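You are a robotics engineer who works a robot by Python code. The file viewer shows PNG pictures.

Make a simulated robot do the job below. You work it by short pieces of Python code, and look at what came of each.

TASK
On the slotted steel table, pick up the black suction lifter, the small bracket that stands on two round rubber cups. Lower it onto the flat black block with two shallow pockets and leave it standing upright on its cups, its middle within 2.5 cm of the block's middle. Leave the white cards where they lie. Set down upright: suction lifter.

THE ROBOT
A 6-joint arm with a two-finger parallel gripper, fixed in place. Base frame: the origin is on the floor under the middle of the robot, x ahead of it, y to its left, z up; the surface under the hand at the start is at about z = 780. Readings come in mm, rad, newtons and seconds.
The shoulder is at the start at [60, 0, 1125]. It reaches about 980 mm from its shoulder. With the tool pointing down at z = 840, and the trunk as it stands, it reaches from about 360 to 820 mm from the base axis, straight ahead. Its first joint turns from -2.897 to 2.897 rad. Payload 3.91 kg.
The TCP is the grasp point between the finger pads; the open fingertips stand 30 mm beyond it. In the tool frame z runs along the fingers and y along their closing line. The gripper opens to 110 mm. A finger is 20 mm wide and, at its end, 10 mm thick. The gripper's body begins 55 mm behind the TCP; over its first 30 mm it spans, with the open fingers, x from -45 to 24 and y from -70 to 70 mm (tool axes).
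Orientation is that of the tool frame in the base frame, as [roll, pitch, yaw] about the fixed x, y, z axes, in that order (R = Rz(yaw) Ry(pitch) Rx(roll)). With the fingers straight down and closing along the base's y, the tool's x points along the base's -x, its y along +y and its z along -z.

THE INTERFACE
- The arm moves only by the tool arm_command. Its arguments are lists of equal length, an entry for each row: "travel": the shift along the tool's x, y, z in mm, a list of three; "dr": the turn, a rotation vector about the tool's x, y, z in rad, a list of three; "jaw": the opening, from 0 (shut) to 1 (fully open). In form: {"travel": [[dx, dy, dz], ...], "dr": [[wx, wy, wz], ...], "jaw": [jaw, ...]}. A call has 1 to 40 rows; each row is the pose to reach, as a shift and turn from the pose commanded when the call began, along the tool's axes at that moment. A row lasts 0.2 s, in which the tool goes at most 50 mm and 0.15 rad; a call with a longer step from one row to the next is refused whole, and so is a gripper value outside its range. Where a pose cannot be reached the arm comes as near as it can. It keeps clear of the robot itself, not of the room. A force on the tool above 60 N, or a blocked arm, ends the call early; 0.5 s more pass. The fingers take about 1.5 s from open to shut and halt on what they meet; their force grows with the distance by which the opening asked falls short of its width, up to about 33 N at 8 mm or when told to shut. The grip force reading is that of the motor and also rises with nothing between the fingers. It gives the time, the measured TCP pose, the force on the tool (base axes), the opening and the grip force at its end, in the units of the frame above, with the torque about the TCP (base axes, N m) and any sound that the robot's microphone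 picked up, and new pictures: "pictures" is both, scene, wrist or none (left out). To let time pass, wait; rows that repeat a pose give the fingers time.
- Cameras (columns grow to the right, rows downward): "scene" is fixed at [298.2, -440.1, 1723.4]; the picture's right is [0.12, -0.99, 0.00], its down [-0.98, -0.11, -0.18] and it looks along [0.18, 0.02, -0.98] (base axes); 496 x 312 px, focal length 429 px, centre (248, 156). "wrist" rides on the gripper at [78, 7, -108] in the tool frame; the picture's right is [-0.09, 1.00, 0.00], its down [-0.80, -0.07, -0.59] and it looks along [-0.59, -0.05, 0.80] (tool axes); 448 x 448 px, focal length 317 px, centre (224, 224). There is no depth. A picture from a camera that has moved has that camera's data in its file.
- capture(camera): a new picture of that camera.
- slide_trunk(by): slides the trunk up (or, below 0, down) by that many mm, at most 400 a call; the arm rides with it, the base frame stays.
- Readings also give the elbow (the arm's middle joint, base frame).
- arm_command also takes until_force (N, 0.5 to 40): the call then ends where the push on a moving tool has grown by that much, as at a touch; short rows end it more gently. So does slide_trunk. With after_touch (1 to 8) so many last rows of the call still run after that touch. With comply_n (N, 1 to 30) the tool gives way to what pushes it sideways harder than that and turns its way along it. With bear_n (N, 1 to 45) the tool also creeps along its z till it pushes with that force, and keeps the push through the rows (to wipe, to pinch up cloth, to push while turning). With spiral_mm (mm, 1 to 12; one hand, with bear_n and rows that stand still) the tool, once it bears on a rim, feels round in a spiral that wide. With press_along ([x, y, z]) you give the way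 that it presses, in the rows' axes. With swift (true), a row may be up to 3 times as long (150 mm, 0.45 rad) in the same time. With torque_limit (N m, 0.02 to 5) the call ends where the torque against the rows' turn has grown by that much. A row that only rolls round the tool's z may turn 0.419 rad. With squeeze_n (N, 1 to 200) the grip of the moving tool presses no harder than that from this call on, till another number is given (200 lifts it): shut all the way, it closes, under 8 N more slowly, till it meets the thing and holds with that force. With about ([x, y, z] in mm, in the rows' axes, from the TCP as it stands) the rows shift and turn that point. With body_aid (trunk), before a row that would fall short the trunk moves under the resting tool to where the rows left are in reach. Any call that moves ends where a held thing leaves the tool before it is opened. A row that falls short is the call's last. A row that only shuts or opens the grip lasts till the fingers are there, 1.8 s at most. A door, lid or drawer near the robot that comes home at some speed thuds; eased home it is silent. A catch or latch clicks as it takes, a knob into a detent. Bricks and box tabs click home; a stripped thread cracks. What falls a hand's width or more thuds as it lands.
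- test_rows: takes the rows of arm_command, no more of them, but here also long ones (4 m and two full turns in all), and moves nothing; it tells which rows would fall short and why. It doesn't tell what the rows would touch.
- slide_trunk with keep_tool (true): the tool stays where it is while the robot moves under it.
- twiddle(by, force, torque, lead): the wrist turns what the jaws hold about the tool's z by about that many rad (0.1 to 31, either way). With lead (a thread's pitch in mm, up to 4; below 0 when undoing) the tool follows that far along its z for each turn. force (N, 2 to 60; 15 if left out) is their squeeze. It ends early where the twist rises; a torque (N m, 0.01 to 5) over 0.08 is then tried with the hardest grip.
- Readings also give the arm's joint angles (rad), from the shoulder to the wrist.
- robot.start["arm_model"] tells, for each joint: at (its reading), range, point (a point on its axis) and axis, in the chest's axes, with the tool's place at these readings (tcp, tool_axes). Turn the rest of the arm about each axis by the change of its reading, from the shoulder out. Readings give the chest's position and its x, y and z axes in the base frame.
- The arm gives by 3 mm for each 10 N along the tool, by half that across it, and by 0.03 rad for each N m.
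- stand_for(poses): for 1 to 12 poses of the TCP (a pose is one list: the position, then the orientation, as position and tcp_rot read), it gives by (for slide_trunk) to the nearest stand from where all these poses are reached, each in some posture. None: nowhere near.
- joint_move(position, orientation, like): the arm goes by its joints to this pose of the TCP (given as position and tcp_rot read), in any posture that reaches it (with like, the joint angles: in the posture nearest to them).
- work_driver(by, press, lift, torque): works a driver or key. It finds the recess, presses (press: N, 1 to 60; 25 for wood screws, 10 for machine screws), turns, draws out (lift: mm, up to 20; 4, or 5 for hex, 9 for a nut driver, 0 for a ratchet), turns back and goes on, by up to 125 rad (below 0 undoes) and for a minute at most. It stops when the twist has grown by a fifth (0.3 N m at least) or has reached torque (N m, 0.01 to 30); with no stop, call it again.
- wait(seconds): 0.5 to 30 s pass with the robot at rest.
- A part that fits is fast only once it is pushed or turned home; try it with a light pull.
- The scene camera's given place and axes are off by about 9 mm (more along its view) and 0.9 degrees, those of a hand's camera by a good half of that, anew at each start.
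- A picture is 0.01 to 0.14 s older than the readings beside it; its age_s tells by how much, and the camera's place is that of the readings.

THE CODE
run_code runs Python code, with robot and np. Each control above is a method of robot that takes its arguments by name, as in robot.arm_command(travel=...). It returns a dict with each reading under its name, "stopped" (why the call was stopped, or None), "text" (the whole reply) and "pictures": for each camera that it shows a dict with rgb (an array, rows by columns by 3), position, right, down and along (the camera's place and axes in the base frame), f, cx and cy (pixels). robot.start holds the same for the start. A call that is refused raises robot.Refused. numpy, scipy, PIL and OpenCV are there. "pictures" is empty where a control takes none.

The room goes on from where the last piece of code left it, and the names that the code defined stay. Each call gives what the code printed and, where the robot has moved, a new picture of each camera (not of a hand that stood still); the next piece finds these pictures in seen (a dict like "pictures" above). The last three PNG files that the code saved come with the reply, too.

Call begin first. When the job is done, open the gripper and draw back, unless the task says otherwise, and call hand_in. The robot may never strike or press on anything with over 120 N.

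Request:
begin()

```text
The code runs in /workdir/runs/start0.
t: 0.0
position: [136.6, -462.5, 1080.8]
tcp_rot: [3.141, 0.0, 3.141]
wrist_force: [-0.2, 0.2, -0.1]
torque: [-0.02, -0.02, 0.0]
width: 110.1
grip_force: 0.1
joint angles: [1.407, 0.312, 0.0, 1.95, 0.0, 0.88, -1.407]
elbow: [86.5, -158.2, 1495.9]
trunk travel left (down, up): [-550.0, 60.0]
chest position: [0.2, -0.0, 1125.5]
chest axes: [[1.0, 0.0005, 0.0], [-0.0005, 1.0, 0.0], [0.0, 0.0, 1.0]]
at 0 s; pictures: scene, wrist
```

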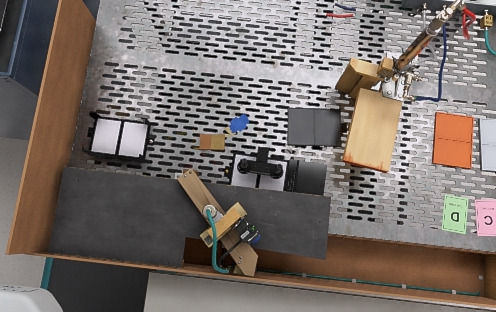

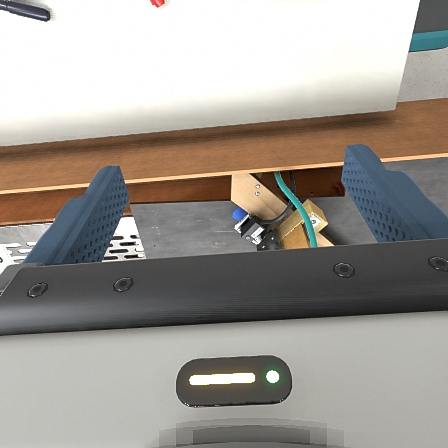

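```python
from PIL import Image
import cv2
print({k:v for k,v in robot.start.items() if k not in('pictures','text')})
for k,p in robot.start['pictures'].items():
    print(k,{a:b for a,b in p.items() if a!='rgb'})
im=robot.start['pictures']['scene']['rgb']
Image.fromarray(im).resize((496*3,312*3),Image.LANCZOS).save('scene.png')
Image.fromarray(im[90:230,170:400]).resize((230*6,140*6),Image.LANCZOS).save('scene_c.png')
```

```text
{'stopped': None, 't': 0.0, 'position': [136.6, -462.5, 1080.8], 'tcp_rot': [3.141, 0.0, 3.141], 'wrist_force': [-0.2, 0.2, -0.1], 'torque': [-0.02, -0.02, 0.0], 'width': 110.1, 'grip_force': 0.1, 'joint angles': [1.407, 0.312, 0.0, 1.95, 0.0, 0.88, -1.407], 'elbow': [86.5, -158.2, 1495.9], 'trunk travel left (down, up)': [-550.0, 60.0], 'chest position': [0.2, -0.0, 1125.5], 'chest axes': [[1.0, 0.0005, 0.0], [-0.0005, 1.0, 0.0], [0.0, 0.0, 1.0]], 'arm_model': {'at': [1.40639, 0.31259, 0.0, 1.94971, 0.0, 0.87912, -1.40674], 'range': [[-2.86234, 2.86234], [-1.46608, 2.05949], [0.0, 0.0], [0.03491, 2.56563], [-2.86234, 2.86234], [-2.00713, 2.00713], [-3.00197, 3.00197]], 'point': [[60.0, 0.0, -159.8], [60.0, 0.0, 0.2], [66.1, -36.4, 114.3], [86.0, -156.8, 369.1], [104.9, -270.6, 322.7], [136.6, -461.7, 162.3], [136.6, -461.8, 92.3]], 'axis': [[0.0, 0.0, -1.0], [0.9865, 0.1636, 0.0], [0.0, 0.0, 0.0], [0.9865, 0.1636, 0.0], [0.126, -0.7599, -0.6377], [0.9865, 0.1637, -0.0001], [-0.0001, -0.0001, -1.0]], 'slides': [False, False, False, False, False, False, False], 'tcp': [136.6, -461.8, -42.7], 'tool_axes': [[-1.0, -0.0004, 0.0001], [-0.0004, 1.0, -0.0001], [-0.0001, -0.0001, -1.0]]}}
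scene {'position': array([ 298.2, -440.1, 1723.4]), 'right': array([ 0.115 , -0.9934,  0.    ]), 'down': array([-0.9768, -0.1131, -0.1817]), 'along': array([ 0.1805,  0.0209, -0.9834]), 'f': 428.6, 'cx': 248.0, 'cy': 156.0, 'age_s': 0.029}
wrist {'position': array([  59. , -455.7, 1192.9]), 'right': array([8.720e-02, 9.962e-01, 1.000e-04]), 'down': array([ 0.8012, -0.0702,  0.5943]), 'along': array([ 0.592 , -0.0517, -0.8043]), 'f': 317.4, 'cx': 224.0, 'cy': 224.0, 'age_s': 0.038}
at 0 s; pictures: scene.png, scene_c.png
```

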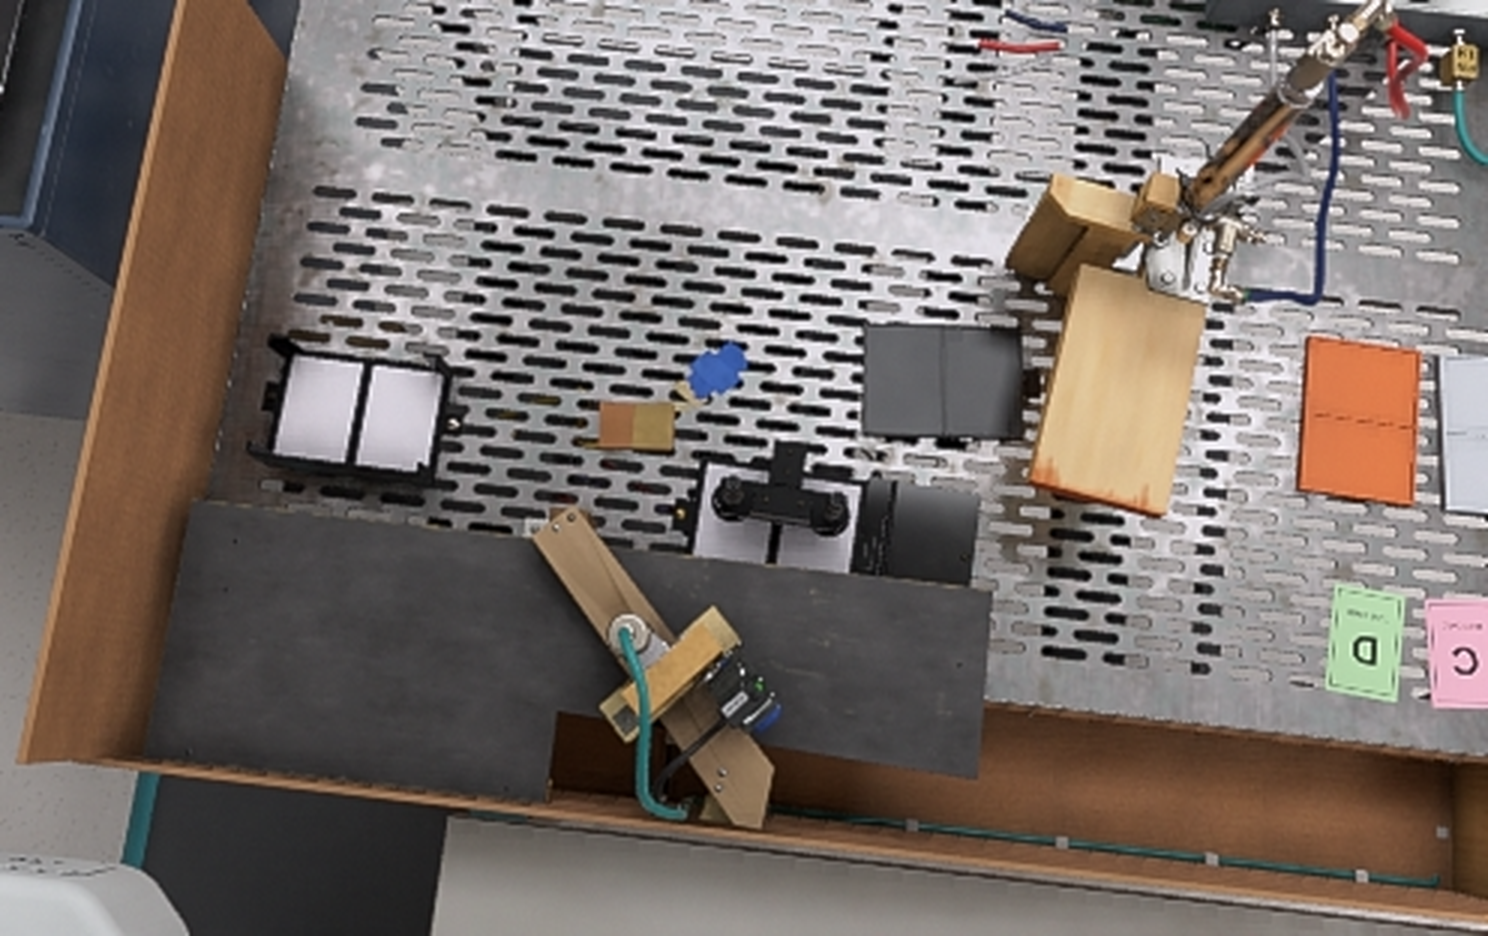

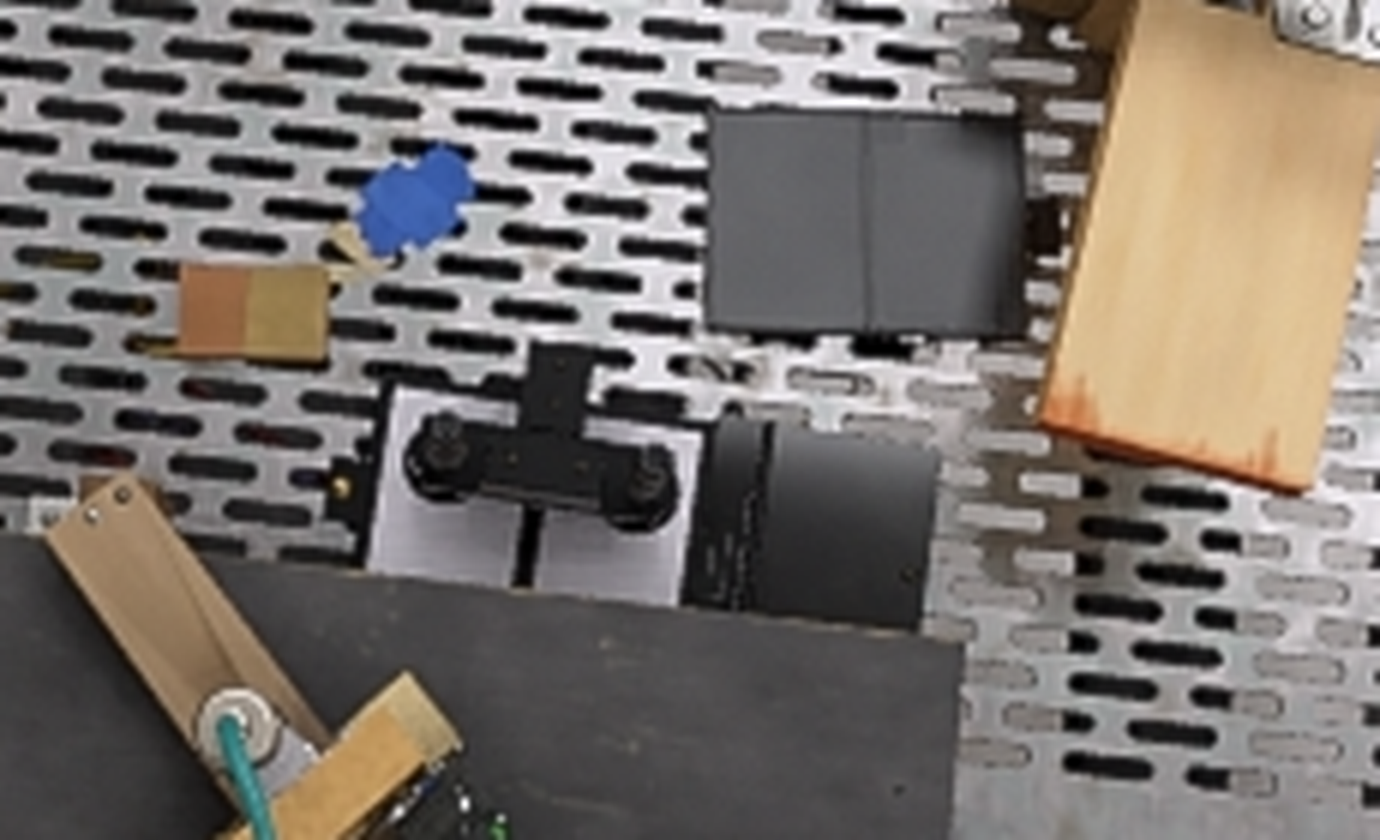

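```python
from scipy.spatial.transform import Rotation as Rot
def ray(p,u,v):
    d=np.array(p['along'])+(u-p['cx'])/p['f']*np.array(p['right'])+(v-p['cy'])/p['f']*np.array(p['down'])
    return np.array(p['position'],float),d/np.linalg.norm(d)
def onz(p,u,v,z):
    o,d=ray(p,u,v); return o+d*(z-o[2])/d[2]
def tri(*obs):
    A=np.zeros((3,3));b=np.zeros(3);rs=[]
    for p,u,v in obs:
        o,d=ray(p,u,v);M=np.eye(3)-np.outer(d,d);A+=M;b+=M@o;rs.append((o,M))
    x=np.linalg.solve(A,b)
    return x.round(1),[round(float(np.linalg.norm(M@(x-o))),1) for o,M in rs]
def proj(p,X):
    d=np.array(X,float)-np.array(p['position']);z=d@np.array(p['along'])
    return np.array([p['cx']+p['f']*(d@np.array(p['right']))/z,p['cy']+p['f']*(d@np.array(p['down']))/z])
S0=robot.start['pictures']['scene'];W0=robot.start['pictures']['wrist']
print('ring',tri((S0,209,211),(W0,314,221)))
print('screw',tri((S0,240,258),(W0,257,192)))
print('board corner',tri((S0,326,259),(W0,130,203)))
print('board notch',tri((S0,185,237),(W0,345,196)))
Image.fromarray(W0['rgb'][100:280,0:448]).resize((448*3,180*3),Image.LANCZOS).save('w.png')
```

```text
ring (array([ 337.7, -351.7,  822.8]), [1.8, 1.8])
screw (array([ 253.4, -431.7,  869.8]), [2.0, 2.0])
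board corner (array([ 270.3, -598.5,  845. ]), [1.7, 1.7])
board notch (array([ 281.3, -318. ,  848.3]), [3.3, 3.3])
at 0 s; pictures: w.png
```

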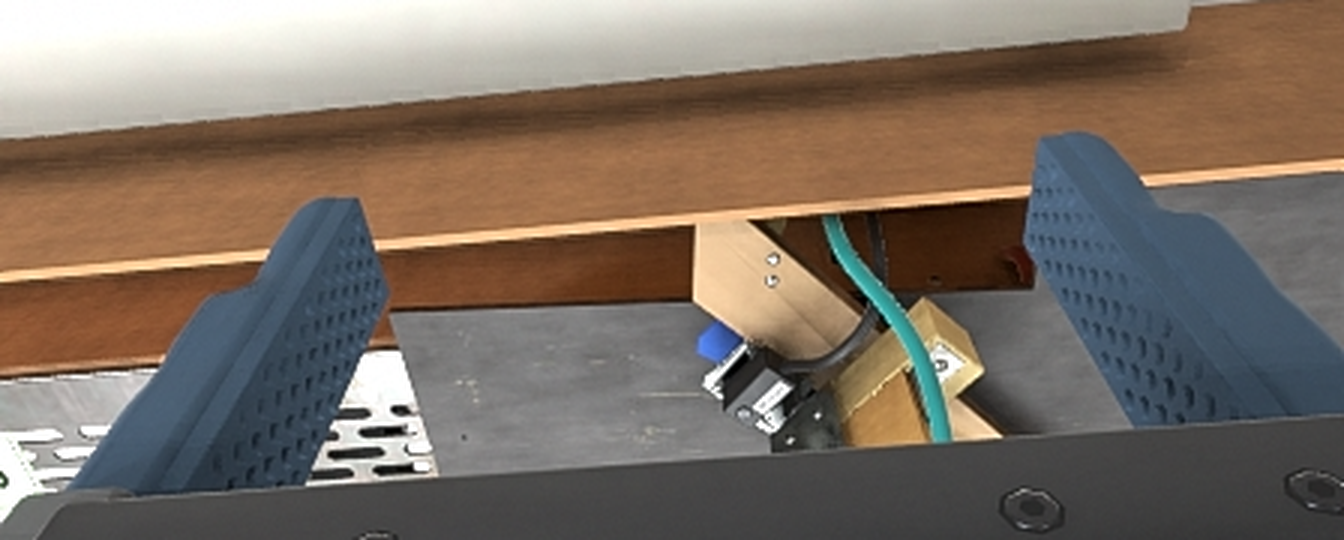

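```python
st={'r':robot.start}
def Rm(r): return Rot.from_euler('xyz',r).as_matrix()
def pose():
    r=st['r']; return np.array(r['position'],float),Rm(r['tcp_rot'])
def show(r):
    print({k:r[k] for k in ('t','position','tcp_rot','wrist_force','torque','width','grip_force','stopped','joint angles','elbow') if k in r})
    for k in r:
        if 'sound' in k or 'heard' in k: print(k,r[k])
def rows(P,R=None,jaw=1.0,step=30,rstep=0.1,hold=1):
    p0,R0=pose()
    if R is None:R=R0
    t=R0.T@(np.array(P,float)-p0); w=Rot.from_matrix(R0.T@R).as_rotvec()
    n=int(max(1,np.ceil(np.linalg.norm(t)/step),np.ceil(np.linalg.norm(w)/rstep)))
    fr=[(i+1)/n for i in range(n)]+[1]*hold
    return dict(travel=[(t*f).tolist() for f in fr],dr=[(w*f).tolist() for f in fr],jaw=[jaw]*len(fr))
def go(P,R=None,jaw=1.0,step=30,rstep=0.1,hold=1,**kw):
    r=robot.arm_command(**rows(P,R,jaw,step,rstep,hold),**kw); st['r']=r; show(r); return r
def Rdown(yaw=0,tilt=0):
    # yaw about base z from the standard down pose; tilt about tool y
    return Rot.from_euler('z',yaw).as_matrix()@np.diag([-1.,1,-1])@Rot.from_euler('y',tilt).as_matrix()
def big(p,name,box=None,s=3):
    im=p['rgb']
    if box is not None: im=im[box[1]:box[3],box[0]:box[2]]
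    Image.fromarray(im).resize((im.shape[1]*s,im.shape[0]*s),Image.LANCZOS).save(name)
print(robot.test_rows(**rows([400,-462,1100],Rdown()))['text'])
r=go([400,-462,1100],Rdown(),pictures='both')
W1=r['pictures']['wrist'];S1=r['pictures']['scene']
big(W1,'w.png',(0,0,448,280))
```

```text
every row is in reach
{'t': 2.4, 'position': [400.0, -460.9, 1101.7], 'tcp_rot': [3.141, -0.002, 3.141], 'wrist_force': [0.8, 0.8, -0.2], 'torque': [-0.02, 0.0, 0.02], 'width': 110.1, 'grip_force': 0.1, 'stopped': None, 'joint angles': [0.935, 0.518, 0.0, 1.56, -0.002, 1.063, -0.935], 'elbow': [194.7, -185.4, 1453.6]}
at 2 s; pictures: scene, wrist, w.png
```

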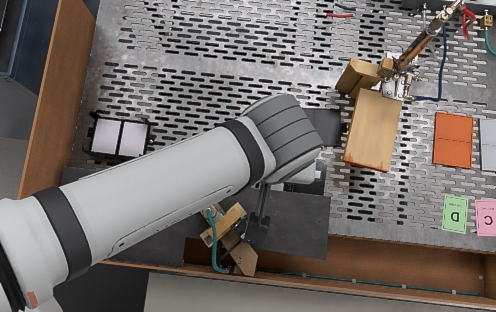

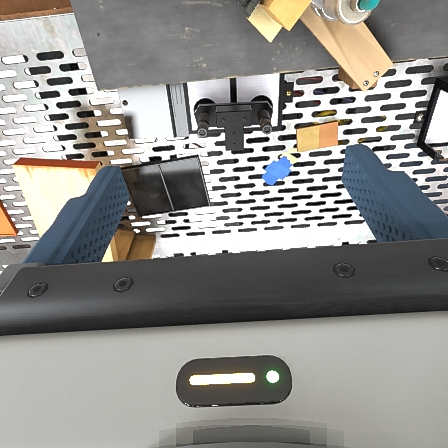

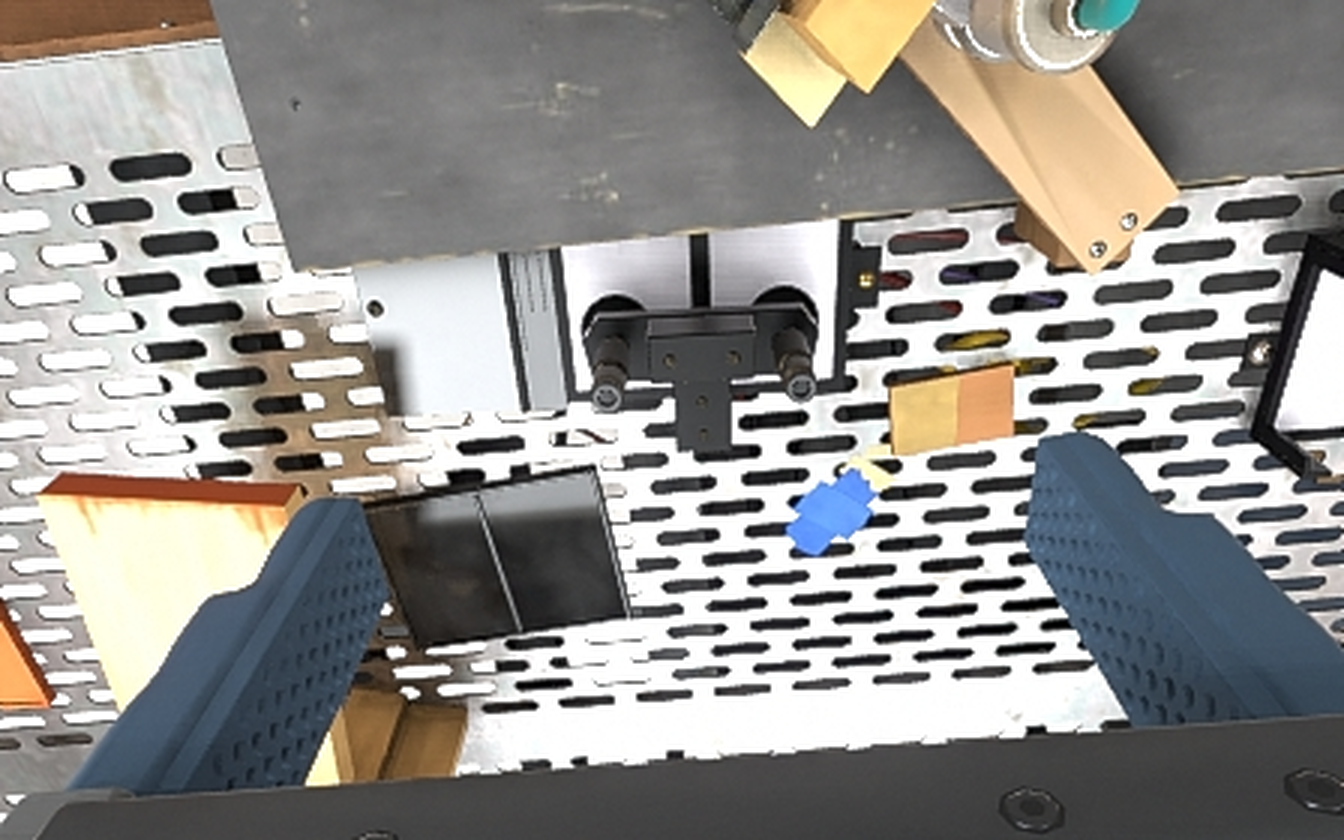

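```python
def s3(p,u,v,box=(0,0),s=3): return (p,box[0]+(u+.5)/s-.5,box[1]+(v+.5)/s-.5)
sc=lambda u,v:s3(S0,u,v,(170,90),6)
w1=lambda u,v:s3(W1,u,v)
print('block near-left',tri(sc(706,331),w1(597,467)))
print('block far-left',tri(sc(711,108),w1(630,617)))
print('block far-right',tri(sc(1024,117),w1(417,647)))
print('tab tip L',tri(sc(530,343),w1(732,456)))
print('tab tip R',tri(sc(592,346),w1(680,458)))
print('post L',tri(sc(445,428),w1(799,386)))
print('post R',tri(sc(657,462),w1(605,397)))
print('board corner',tri(sc(964,647),w1(296,270)))
print('brass screw',tri(sc(341,485),w1(866,281)))
print('wood corner',tri(sc(1042,420),w1(290,505)))
print('wood corner2',tri(sc(1310,490),w1(42,493)))
print('arm screw',tri(sc(122,495),w1(1097,249)))
r=go([520,-462,1100],Rdown(),pictures='both')
W2=r['pictures']['wrist']
big(W2,'w.png',(0,0,448,280))
```

```text
block near-left (array([ 500. , -503.8,  810.8]), [1.1, 1.1])
block far-left (array([ 586.2, -498.3,  803.3]), [1.7, 1.7])
block far-right (array([ 596.8, -613.4,  801.1]), [0.6, 0.6])
tab tip L (array([ 479.4, -442.5,  855.9]), [2.7, 2.7])
tab tip R (array([ 481.9, -463.7,  849. ]), [2.4, 2.4])
post L (array([ 442.9, -418. ,  881.9]), [3.3, 3.3])
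post R (array([ 434.5, -486.1,  903.9]), [1.3, 1.3])
board corner (array([ 393.8, -595.2,  858.8]), [2.4, 2.4])
brass screw (array([ 435.8, -378.7,  779.1]), [3.5, 3.5])
wood corner (array([ 464.9, -607.3,  898.8]), [1.4, 1.4])
wood corner2 (array([ 453. , -696.1,  896.4]), [1.9, 1.9])
arm screw (array([ 415.5, -306.3,  838.8]), [3.0, 3.0])
{'t': 3.9, 'position': [518.5, -460.9, 1098.3], 'tcp_rot': [3.141, -0.002, 3.141], 'wrist_force': [0.9, 0.1, -0.4], 'torque': [0.0, 0.02, -0.01], 'width': 110.1, 'grip_force': 0.1, 'stopped': None, 'joint angles': [0.789, 0.719, 0.0, 1.218, -0.002, 1.206, -0.789], 'elbow': [262.9, -206.5, 1400.9]}
at 4 s; pictures: scene, wrist, w.png
```

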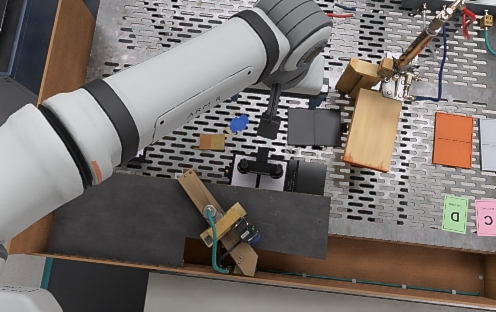

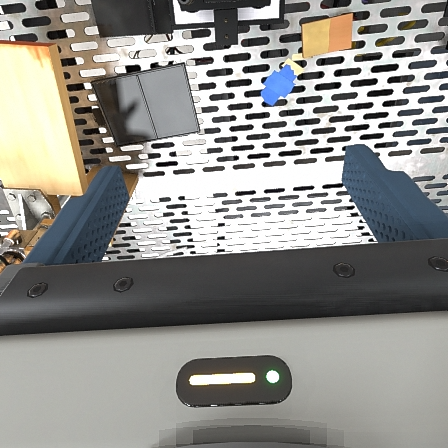

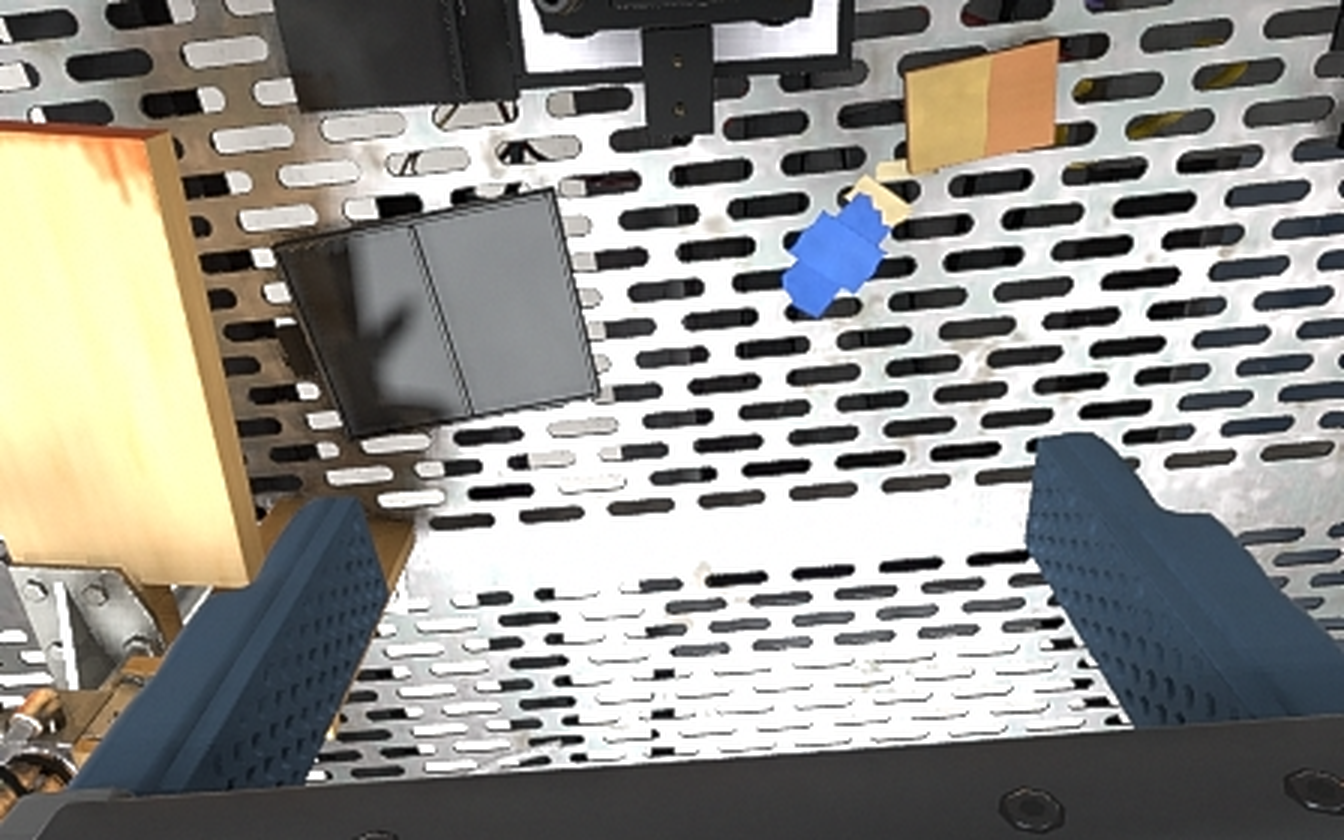

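```python
print('ring',tri((S0,209,211),w1(1075,10)))
print('yellow corner',tri(sc(407,672),w1(866,92)),tri(sc(407,672),w1(812,126)))
r=go([440,-462,1010],Rdown(),pictures='both')
W3=r['pictures']['wrist']
big(W3,'w.png',(0,0,448,280))
```

```text
ring (array([ 335.1, -366.1,  952.4]), [2.7, 2.7])
yellow corner (array([ 351.6, -414.1,  960.3]), [2.8, 2.8]) (array([ 363.8, -413.1,  866.1]), [3.0, 3.0])
{'t': 5.2, 'position': [443.5, -464.8, 1009.7], 'tcp_rot': [3.141, 0.0, 3.141], 'wrist_force': [0.5, 0.8, 0.6], 'torque': [0.03, 0.0, 0.0], 'width': 110.1, 'grip_force': 0.1, 'stopped': None, 'joint angles': [0.881, 0.693, 0.0, 1.527, 0.002, 0.922, -0.883], 'elbow': [239.5, -218.6, 1407.5]}
at 5 s; pictures: scene, wrist, w.png
```

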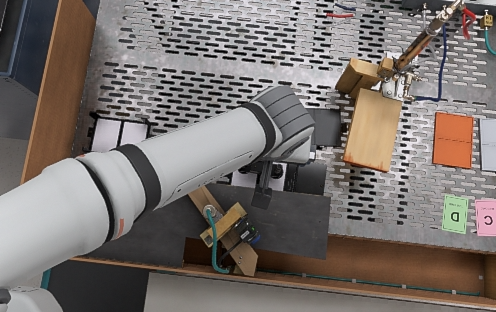

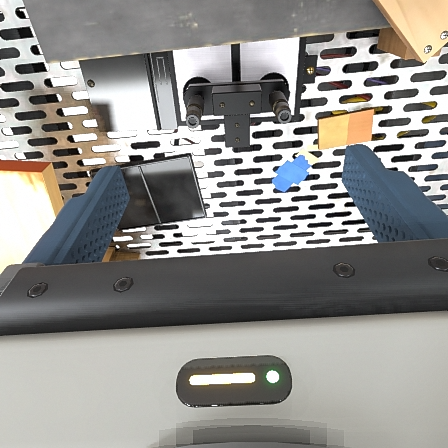

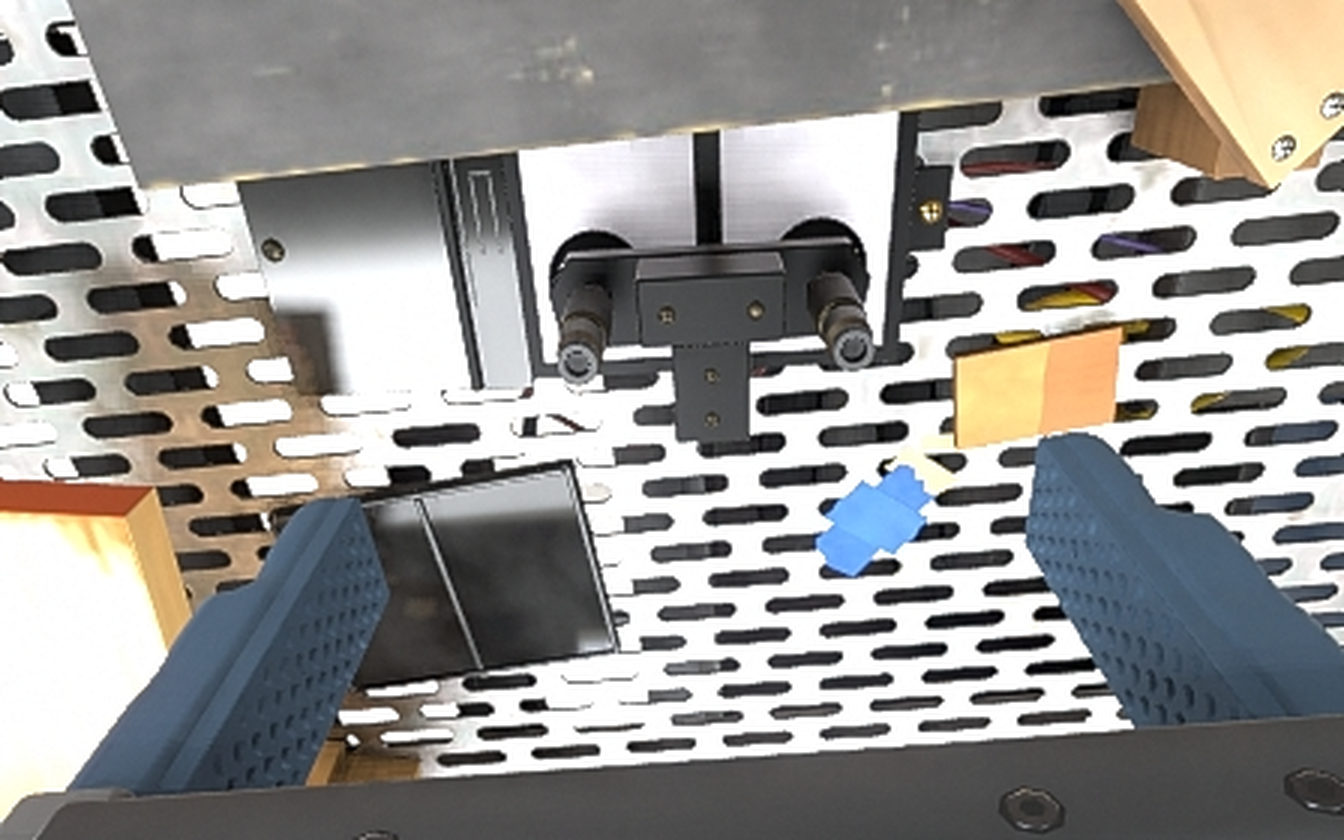

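```python
r=go([470,-462,1040],Rdown())
r=go([470,-462,1040],Rdown(-np.pi/2),pictures='both')
W4=r['pictures']['wrist']
big(W4,'w4.png',(0,0,448,280))
r=go([470,-462,1040],Rdown(-np.pi+1e-3),pictures='both')
W5=r['pictures']['wrist']
big(W5,'w5.png',(0,0,448,280))
```

```text
{'t': 6.2, 'position': [468.0, -462.1, 1040.4], 'tcp_rot': [3.141, 0.0, 3.141], 'wrist_force': [0.5, -0.4, 0.3], 'torque': [0.01, 0.01, -0.03], 'width': 110.1, 'grip_force': 0.1, 'stopped': None, 'joint angles': [0.846, 0.688, 0.0, 1.443, 0.0, 1.011, -0.846], 'elbow': [246.7, -213.0, 1411.5]}
{'t': 9.8, 'position': [470.2, -460.5, 1041.9], 'tcp_rot': [3.139, 0.005, 1.577], 'wrist_force': [-0.6, -0.5, 1.1], 'torque': [0.03, 0.02, 0.02], 'width': 110.1, 'grip_force': 0.0, 'stopped': None, 'joint angles': [0.843, 0.682, 0.0, 1.449, 0.0, 1.004, 0.723], 'elbow': [246.6, -208.5, 1411.0]}
{'t': 13.7, 'position': [471.0, -461.3, 1039.1], 'tcp_rot': [-3.141, -0.002, -0.002], 'wrist_force': [-0.3, 0.0, 0.8], 'torque': [-0.01, -0.02, 0.01], 'width': 110.1, 'grip_force': 0.1, 'stopped': None, 'joint angles': [0.845, 0.691, 0.0, 1.44, 0.002, 1.011, 2.299], 'elbow': [248.1, -213.0, 1406.9]}
at 14 s; pictures: scene, wrist, w4.png, w5.png
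```

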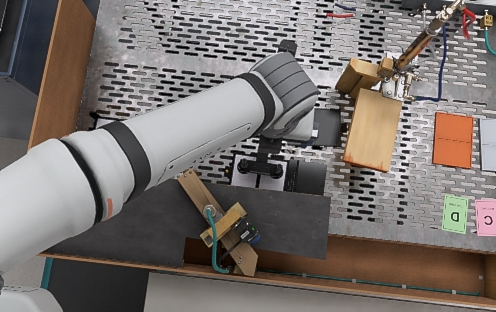

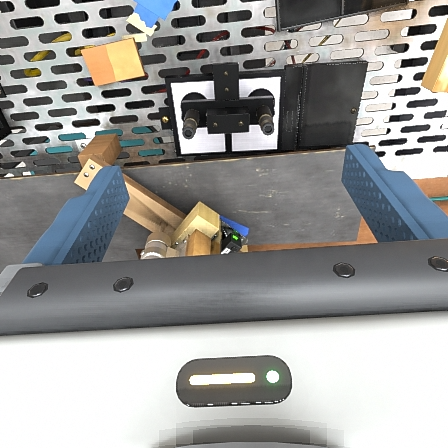

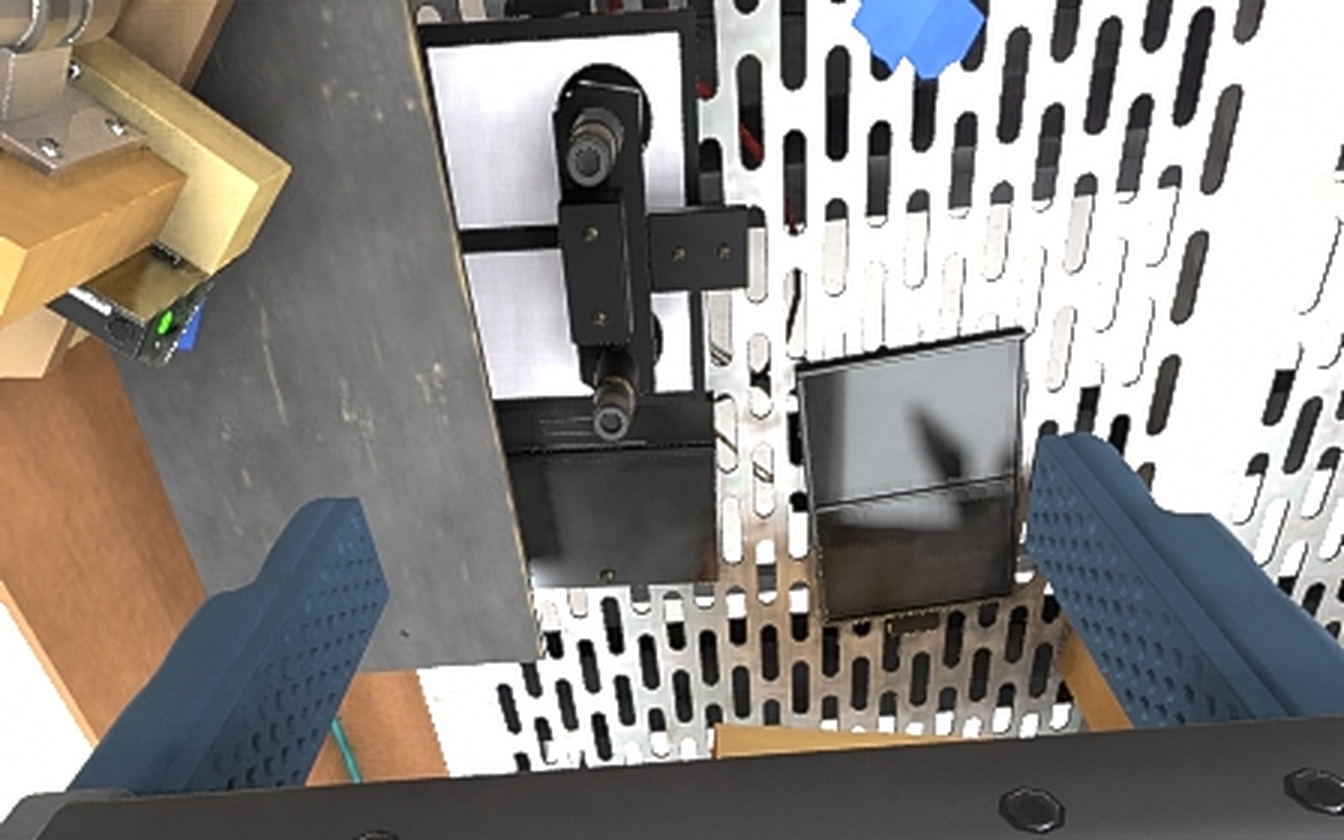

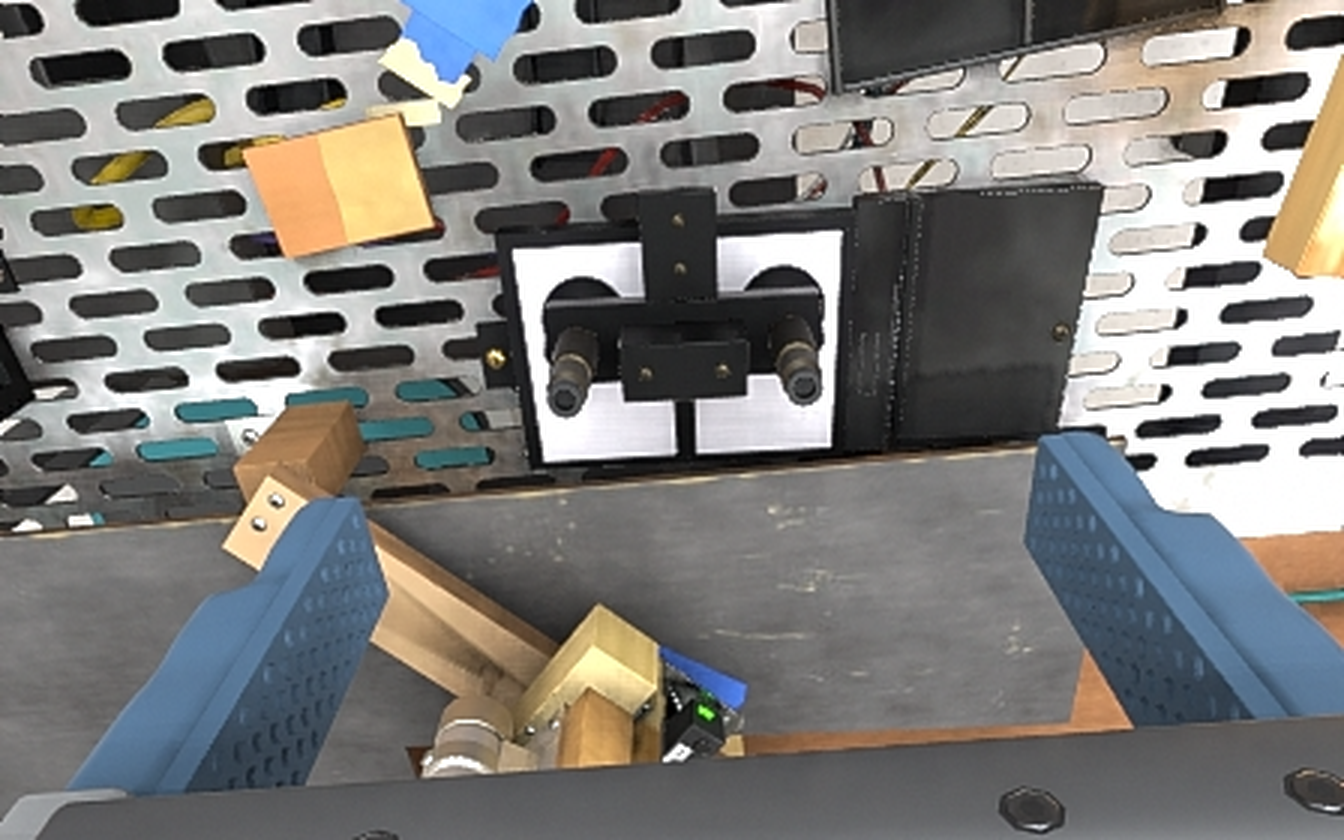

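```python
from scipy.optimize import least_squares
Ws={1:W1,2:W2,3:W3,4:W4,5:W5}
F={
'scrA':{1:(733,357),3:(756,311),4:(591,232),5:(646,374)},
'scrB':{1:(669,360),3:(667,316),4:(600,319),5:(723,370)},
'tabIn':{1:(702,401),2:(678,62),3:(712,375),4:(679,253),5:(680,268)},
'tabOut':{1:(704,436),2:(680,110),3:(712,419),4:(725,252),5:(678,219)},
'postP':{1:(799,386),3:(853,348),4:(588,160),5:(565,401)},
'postM':{1:(605,397),3:(577,361),4:(611,421),5:(804,386)},
'brass':{1:(866,281),3:(931,211),5:(495,357)},
'scr2':{1:(375,308),3:(272,250),4:(607,574),5:(1060,332)},
'bNL':{1:(597,467),2:(554,188),3:(574,462),4:(798,366),5:(833,92)},
'bFL':{1:(630,617),2:(600,398),3:(617,652),4:(1024,329)},
'bFR':{1:(417,647),2:(350,436),4:(1012,595)},
'bNR':{2:(275,245),4:(824,622)},
'armscr':{1:(1097,249),3:(1283,148),5:(276,500)},
'boardc':{1:(296,270),3:(141,190),4:(540,658)},
'cardPF':{3:(884,346),4:(679,32),5:(512,248)},
'cardMF':{2:(527,73),3:(543,362),5:(842,230)},
'woodtop':{1:(279,506),2:(146,140),3:(127,517)},
'woodbot':{1:(301,487),2:(169,131),3:(155,487)},
'yel':{1:(812,126),4:(291,168),5:(599,603)},
}
def corr(p,c):
    A=np.array([p['right'],p['down'],p['along']]).T
    q=dict(p); B=A@Rot.from_rotvec(c[:3]).as_matrix()
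    q['right'],q['down'],q['along']=B.T; q['position']=np.array(p['position'])+A@c[3:6]
    return q
def fit(F):
    names=list(F)
    X0=np.array([tri(*[s3(Ws[i],*uv) for i,uv in F[n].items()])[0] for n in names])
    def res(x):
        c=x[:6];X=x[6:].reshape(-1,3);C={i:corr(Ws[i],c) for i in Ws};o=[]
        for n,P in zip(names,X):
            for i,uv in F[n].items():
                o+=list(proj(C[i],P)-np.array(s3(None,*uv)[1:]))
        return np.r_[np.array(o)/0.6,c[:3]/0.008,c[3:]/4]
    s=least_squares(res,np.r_[np.zeros(6),X0.ravel()],loss='soft_l1')
    print('c',s.x[:6].round(4),'rms',np.sqrt(np.mean(s.fun[:-6]**2))*.6)
    X=s.x[6:].reshape(-1,3)
    for n,a,b in zip(names,X0,X):print(n,a,b.round(1))
    return s.x[:6],dict(zip(names,X))
cc,PT=fit(F)
```

```text
c [-0.0085 -0.     -0.0035 -3.2357  0.5328  2.7189] rms 0.6476685768171617
scrA [ 445.7 -444.9  842. ] [ 445.  -447.   855.8]
scrB [ 444.9 -470.   842.3] [ 444.4 -470.9  855.8]
tabIn [ 470.1 -457.6  818.9] [ 469.6 -459.6  833.1]
tabOut [ 484.8 -458.2  819.6] [ 483.6 -460.1  833.3]
postP [ 449.3 -421.8  869.6] [ 448.7 -424.9  880.5]
postM [ 447.1 -493.5  869.1] [ 446.3 -493.4  880.8]
brass [ 435.9 -384.9  785.3] [ 436.5 -390.   801.2]
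scr2 [ 429.1 -596.8  787. ] [ 429.4 -591.3  805.5]
bNL [ 511.7 -511.1  782.8] [ 509.2 -510.6  799.7]
bFL [ 597.2 -502.3  786.5] [ 593.7 -504.2  798.5]
bFR [ 605.9 -619.9  787.4] [ 603.1 -618.8  798.6]
bNR [ 522.4 -628.8  785.2] [ 521.4 -627.4  796. ]
armscr [ 414.6 -315.2  852.3] [ 416.1 -322.5  862.9]
boardc [ 402.7 -607.9  828.8] [ 404.  -603.3  845.5]
cardPF [ 476.5 -400.1  790. ] [ 474.1 -403.4  806.6]
cardMF [ 469.3 -515.   791.4] [ 470.1 -513.9  807.5]
woodtop [ 466.7 -609.9  897.2] [ 471.2 -613.4  896.7]
woodbot [ 466.  -607.8  883.1] [ 470.8 -612.2  881.4]
yel [ 367.4 -419.   855.4] [ 370.1 -420.7  868.5]
at 14 s; pictures: none, as the robot has not moved
```

```python
def bigg(p,name,box=None,s=3,g=0.55):
    im=(255*(p['rgb']/255.)**g).astype(np.uint8)
    if box is not None: im=im[box[1]:box[3],box[0]:box[2]]
    Image.fromarray(im).resize((im.shape[1]*s,im.shape[0]*s),Image.LANCZOS).save(name)
def cap():
    c=robot.capture(camera='wrist'); return c['pictures']['wrist']
p0,R0=pose()
for X in [(10,-55,30),(-10,-55,30),(10,55,30),(-10,55,30)]:
    Xb=p0+R0@np.array(X); print(X,((proj(W5,Xb)+.5)*3-.5).round(),((proj(corr(W5,cc),Xb)+.5)*3-.5).round())
r=go([480,-459,950],Rdown(-np.pi+1e-3),step=20,hold=3)
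W6=cap()
big(W6,'w6.png',(0,0,448,280))
bigg(W6,'w6z.png',(130,60,330,230),6)
```

```text
(10, -55, 30) [328. 520.] [342. 504.]
(-10, -55, 30) [362. 622.] [376. 609.]
(10, 55, 30) [1012.  464.] [1040.  450.]
(-10, 55, 30) [997. 574.] [1023.  562.]
{'t': 15.4, 'position': [479.1, -459.4, 949.5], 'tcp_rot': [-3.141, -0.002, -0.002], 'wrist_force': [-0.1, 0.5, -0.1], 'torque': [-0.02, 0.01, -0.02], 'width': 110.1, 'grip_force': 0.1, 'stopped': None, 'joint angles': [0.833, 0.822, 0.0, 1.468, 0.003, 0.853, 2.309], 'elbow': [275.7, -234.3, 1369.4]}
at 15 s; pictures: scene, wrist, w6.png, w6z.png
```

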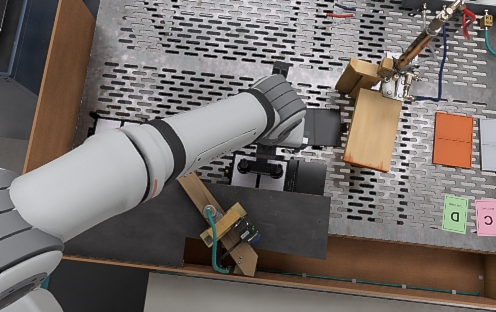

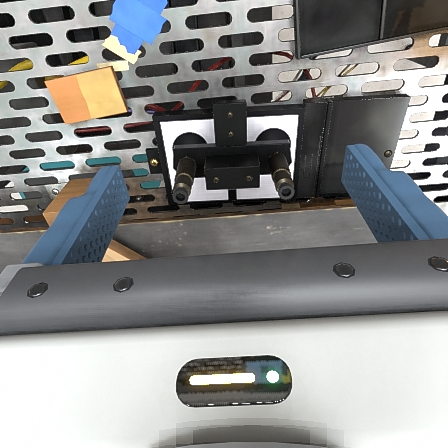

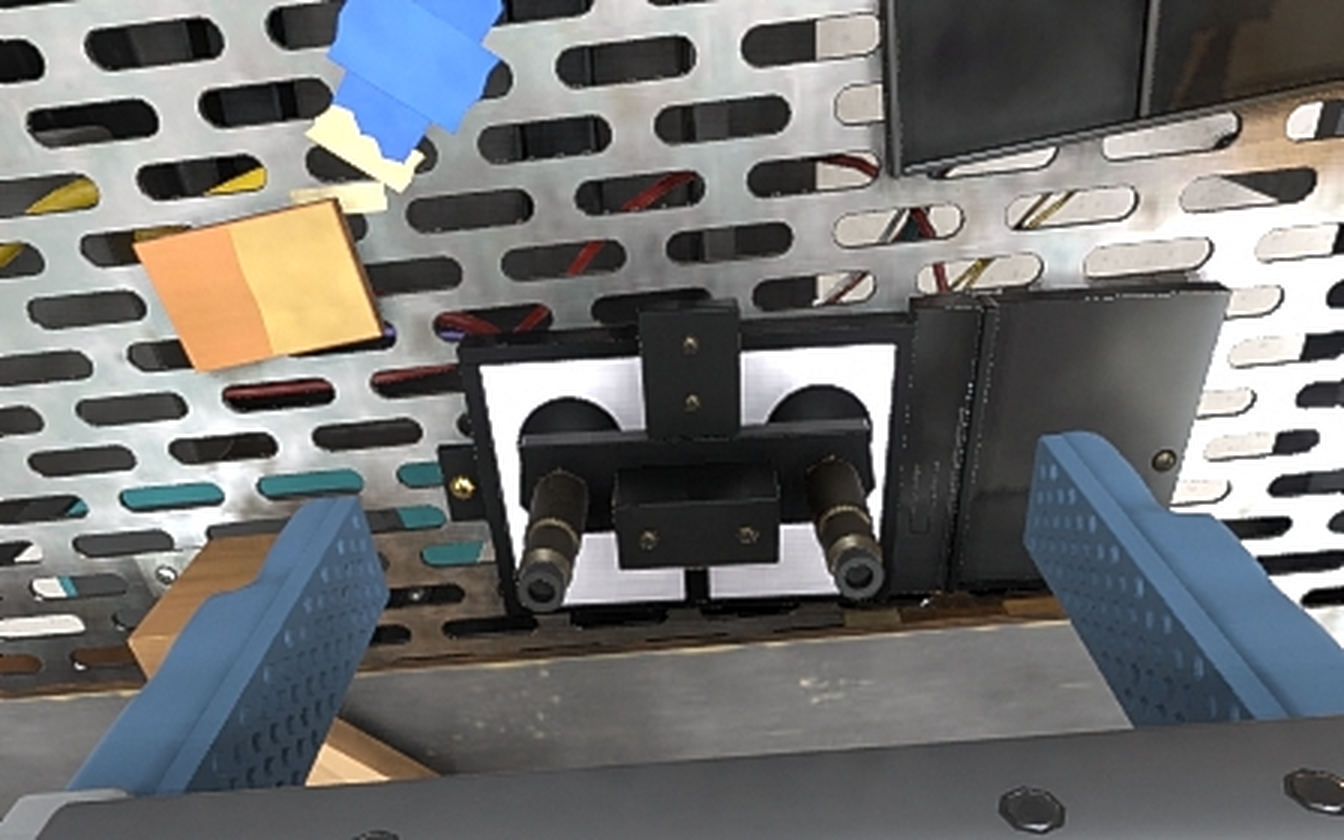

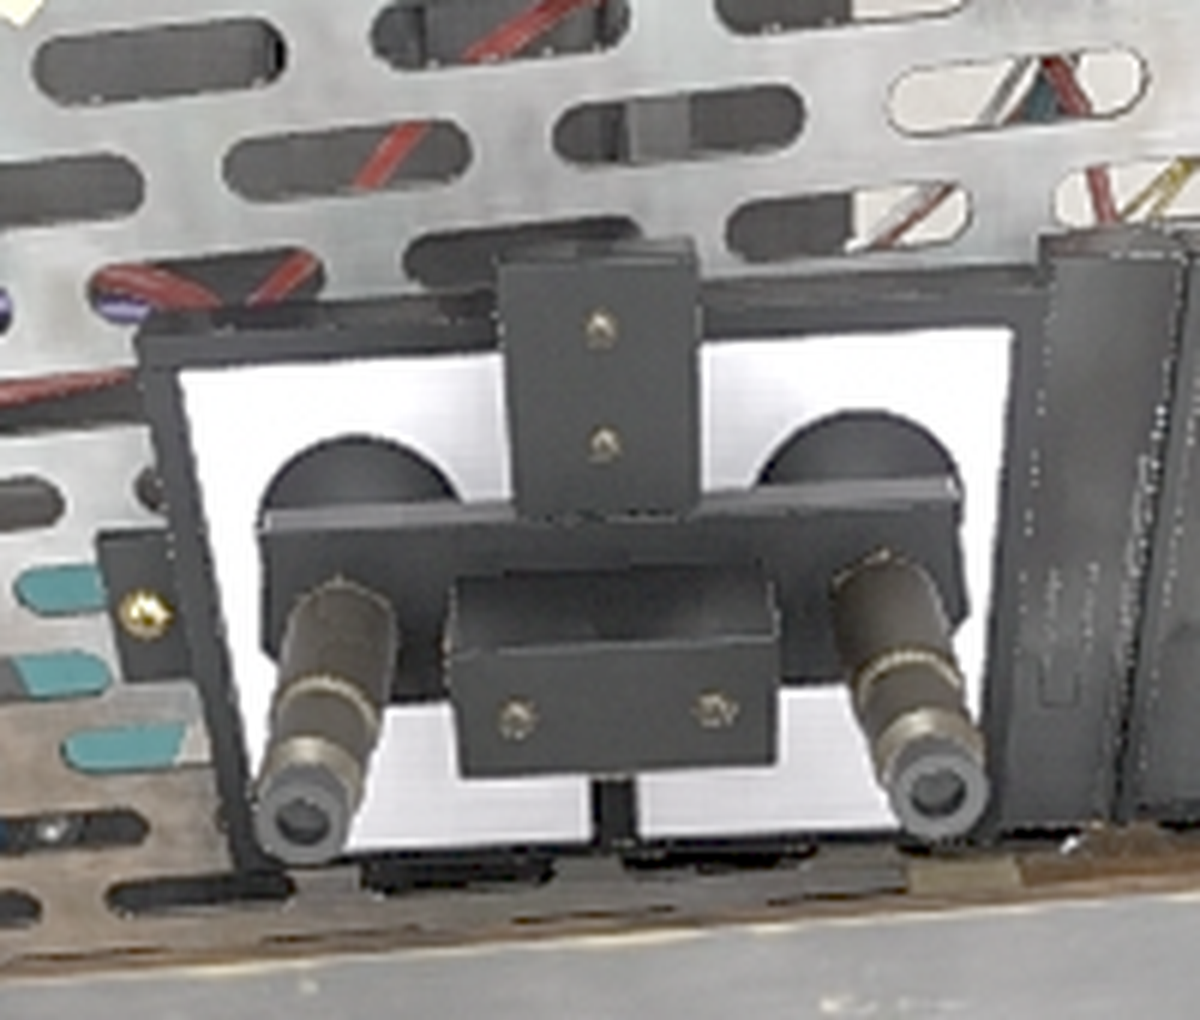

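```python
r=go([490,-440,1000],Rdown(-np.pi+1e-3))
r=go([490,-420,1000],Rdown(-np.pi/2))
Rt=Rdown(-np.pi/2,-0.35); print(Rt[:,2])
r=go([480,-400,955],Rt,step=15,rstep=0.06,hold=3)
W7=cap()
big(W7,'w7.png',(0,0,448,280))
bigg(W7,'w7z.png',(100,40,300,210),6)
r=go([555,-470,1000],Rdown(-np.pi/2),step=20,rstep=0.06,hold=3)
W8=cap()
big(W8,'w8.png',(0,0,448,280))
```

```text
{'t': 16.5, 'position': [490.8, -440.5, 1000.2], 'tcp_rot': [3.14, 0.006, 0.008], 'wrist_force': [-0.3, 0.0, -0.4], 'torque': [0.02, 0.07, 0.0], 'width': 110.1, 'grip_force': 0.1, 'stopped': None, 'joint angles': [0.796, 0.737, 0.0, 1.473, -0.005, 0.934, 2.344], 'elbow': [266.1, -210.1, 1395.2]}
{'t': 20.0, 'position': [490.4, -419.0, 1000.1], 'tcp_rot': [3.14, -0.001, 1.566], 'wrist_force': [-0.6, 0.5, -0.4], 'torque': [0.01, 0.01, 0.02], 'width': 110.1, 'grip_force': 0.1, 'stopped': None, 'joint angles': [0.773, 0.703, 0.0, 1.538, 0.003, 0.902, 0.799], 'elbow': [267.1, -204.2, 1406.4]}
[ 7.61386082e-17 -3.42897807e-01 -9.39372713e-01]
{'t': 21.9, 'position': [478.1, -401.3, 954.9], 'tcp_rot': [3.14, 0.347, 1.572], 'wrist_force': [0.0, 0.3, -0.8], 'torque': [0.01, -0.02, -0.01], 'width': 110.1, 'grip_force': 0.0, 'stopped': None, 'joint angles': [0.672, 0.667, 0.0, 1.813, -0.571, 0.51, 1.381], 'elbow': [277.5, -170.5, 1416.5]}
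{'t': 23.8, 'position': [556.3, -468.1, 998.2], 'tcp_rot': [3.14, -0.003, 1.572], 'wrist_force': [0.4, 0.1, 0.0], 'torque': [-0.01, -0.01, 0.01], 'width': 110.1, 'grip_force': 0.0, 'stopped': None, 'joint angles': [0.757, 0.902, 0.0, 1.155, 0.005, 1.086, 0.812], 'elbow': [303.0, -231.7, 1342.6]}
at 24 s; pictures: scene, wrist, w7.png, w7z.png, w8.png
```

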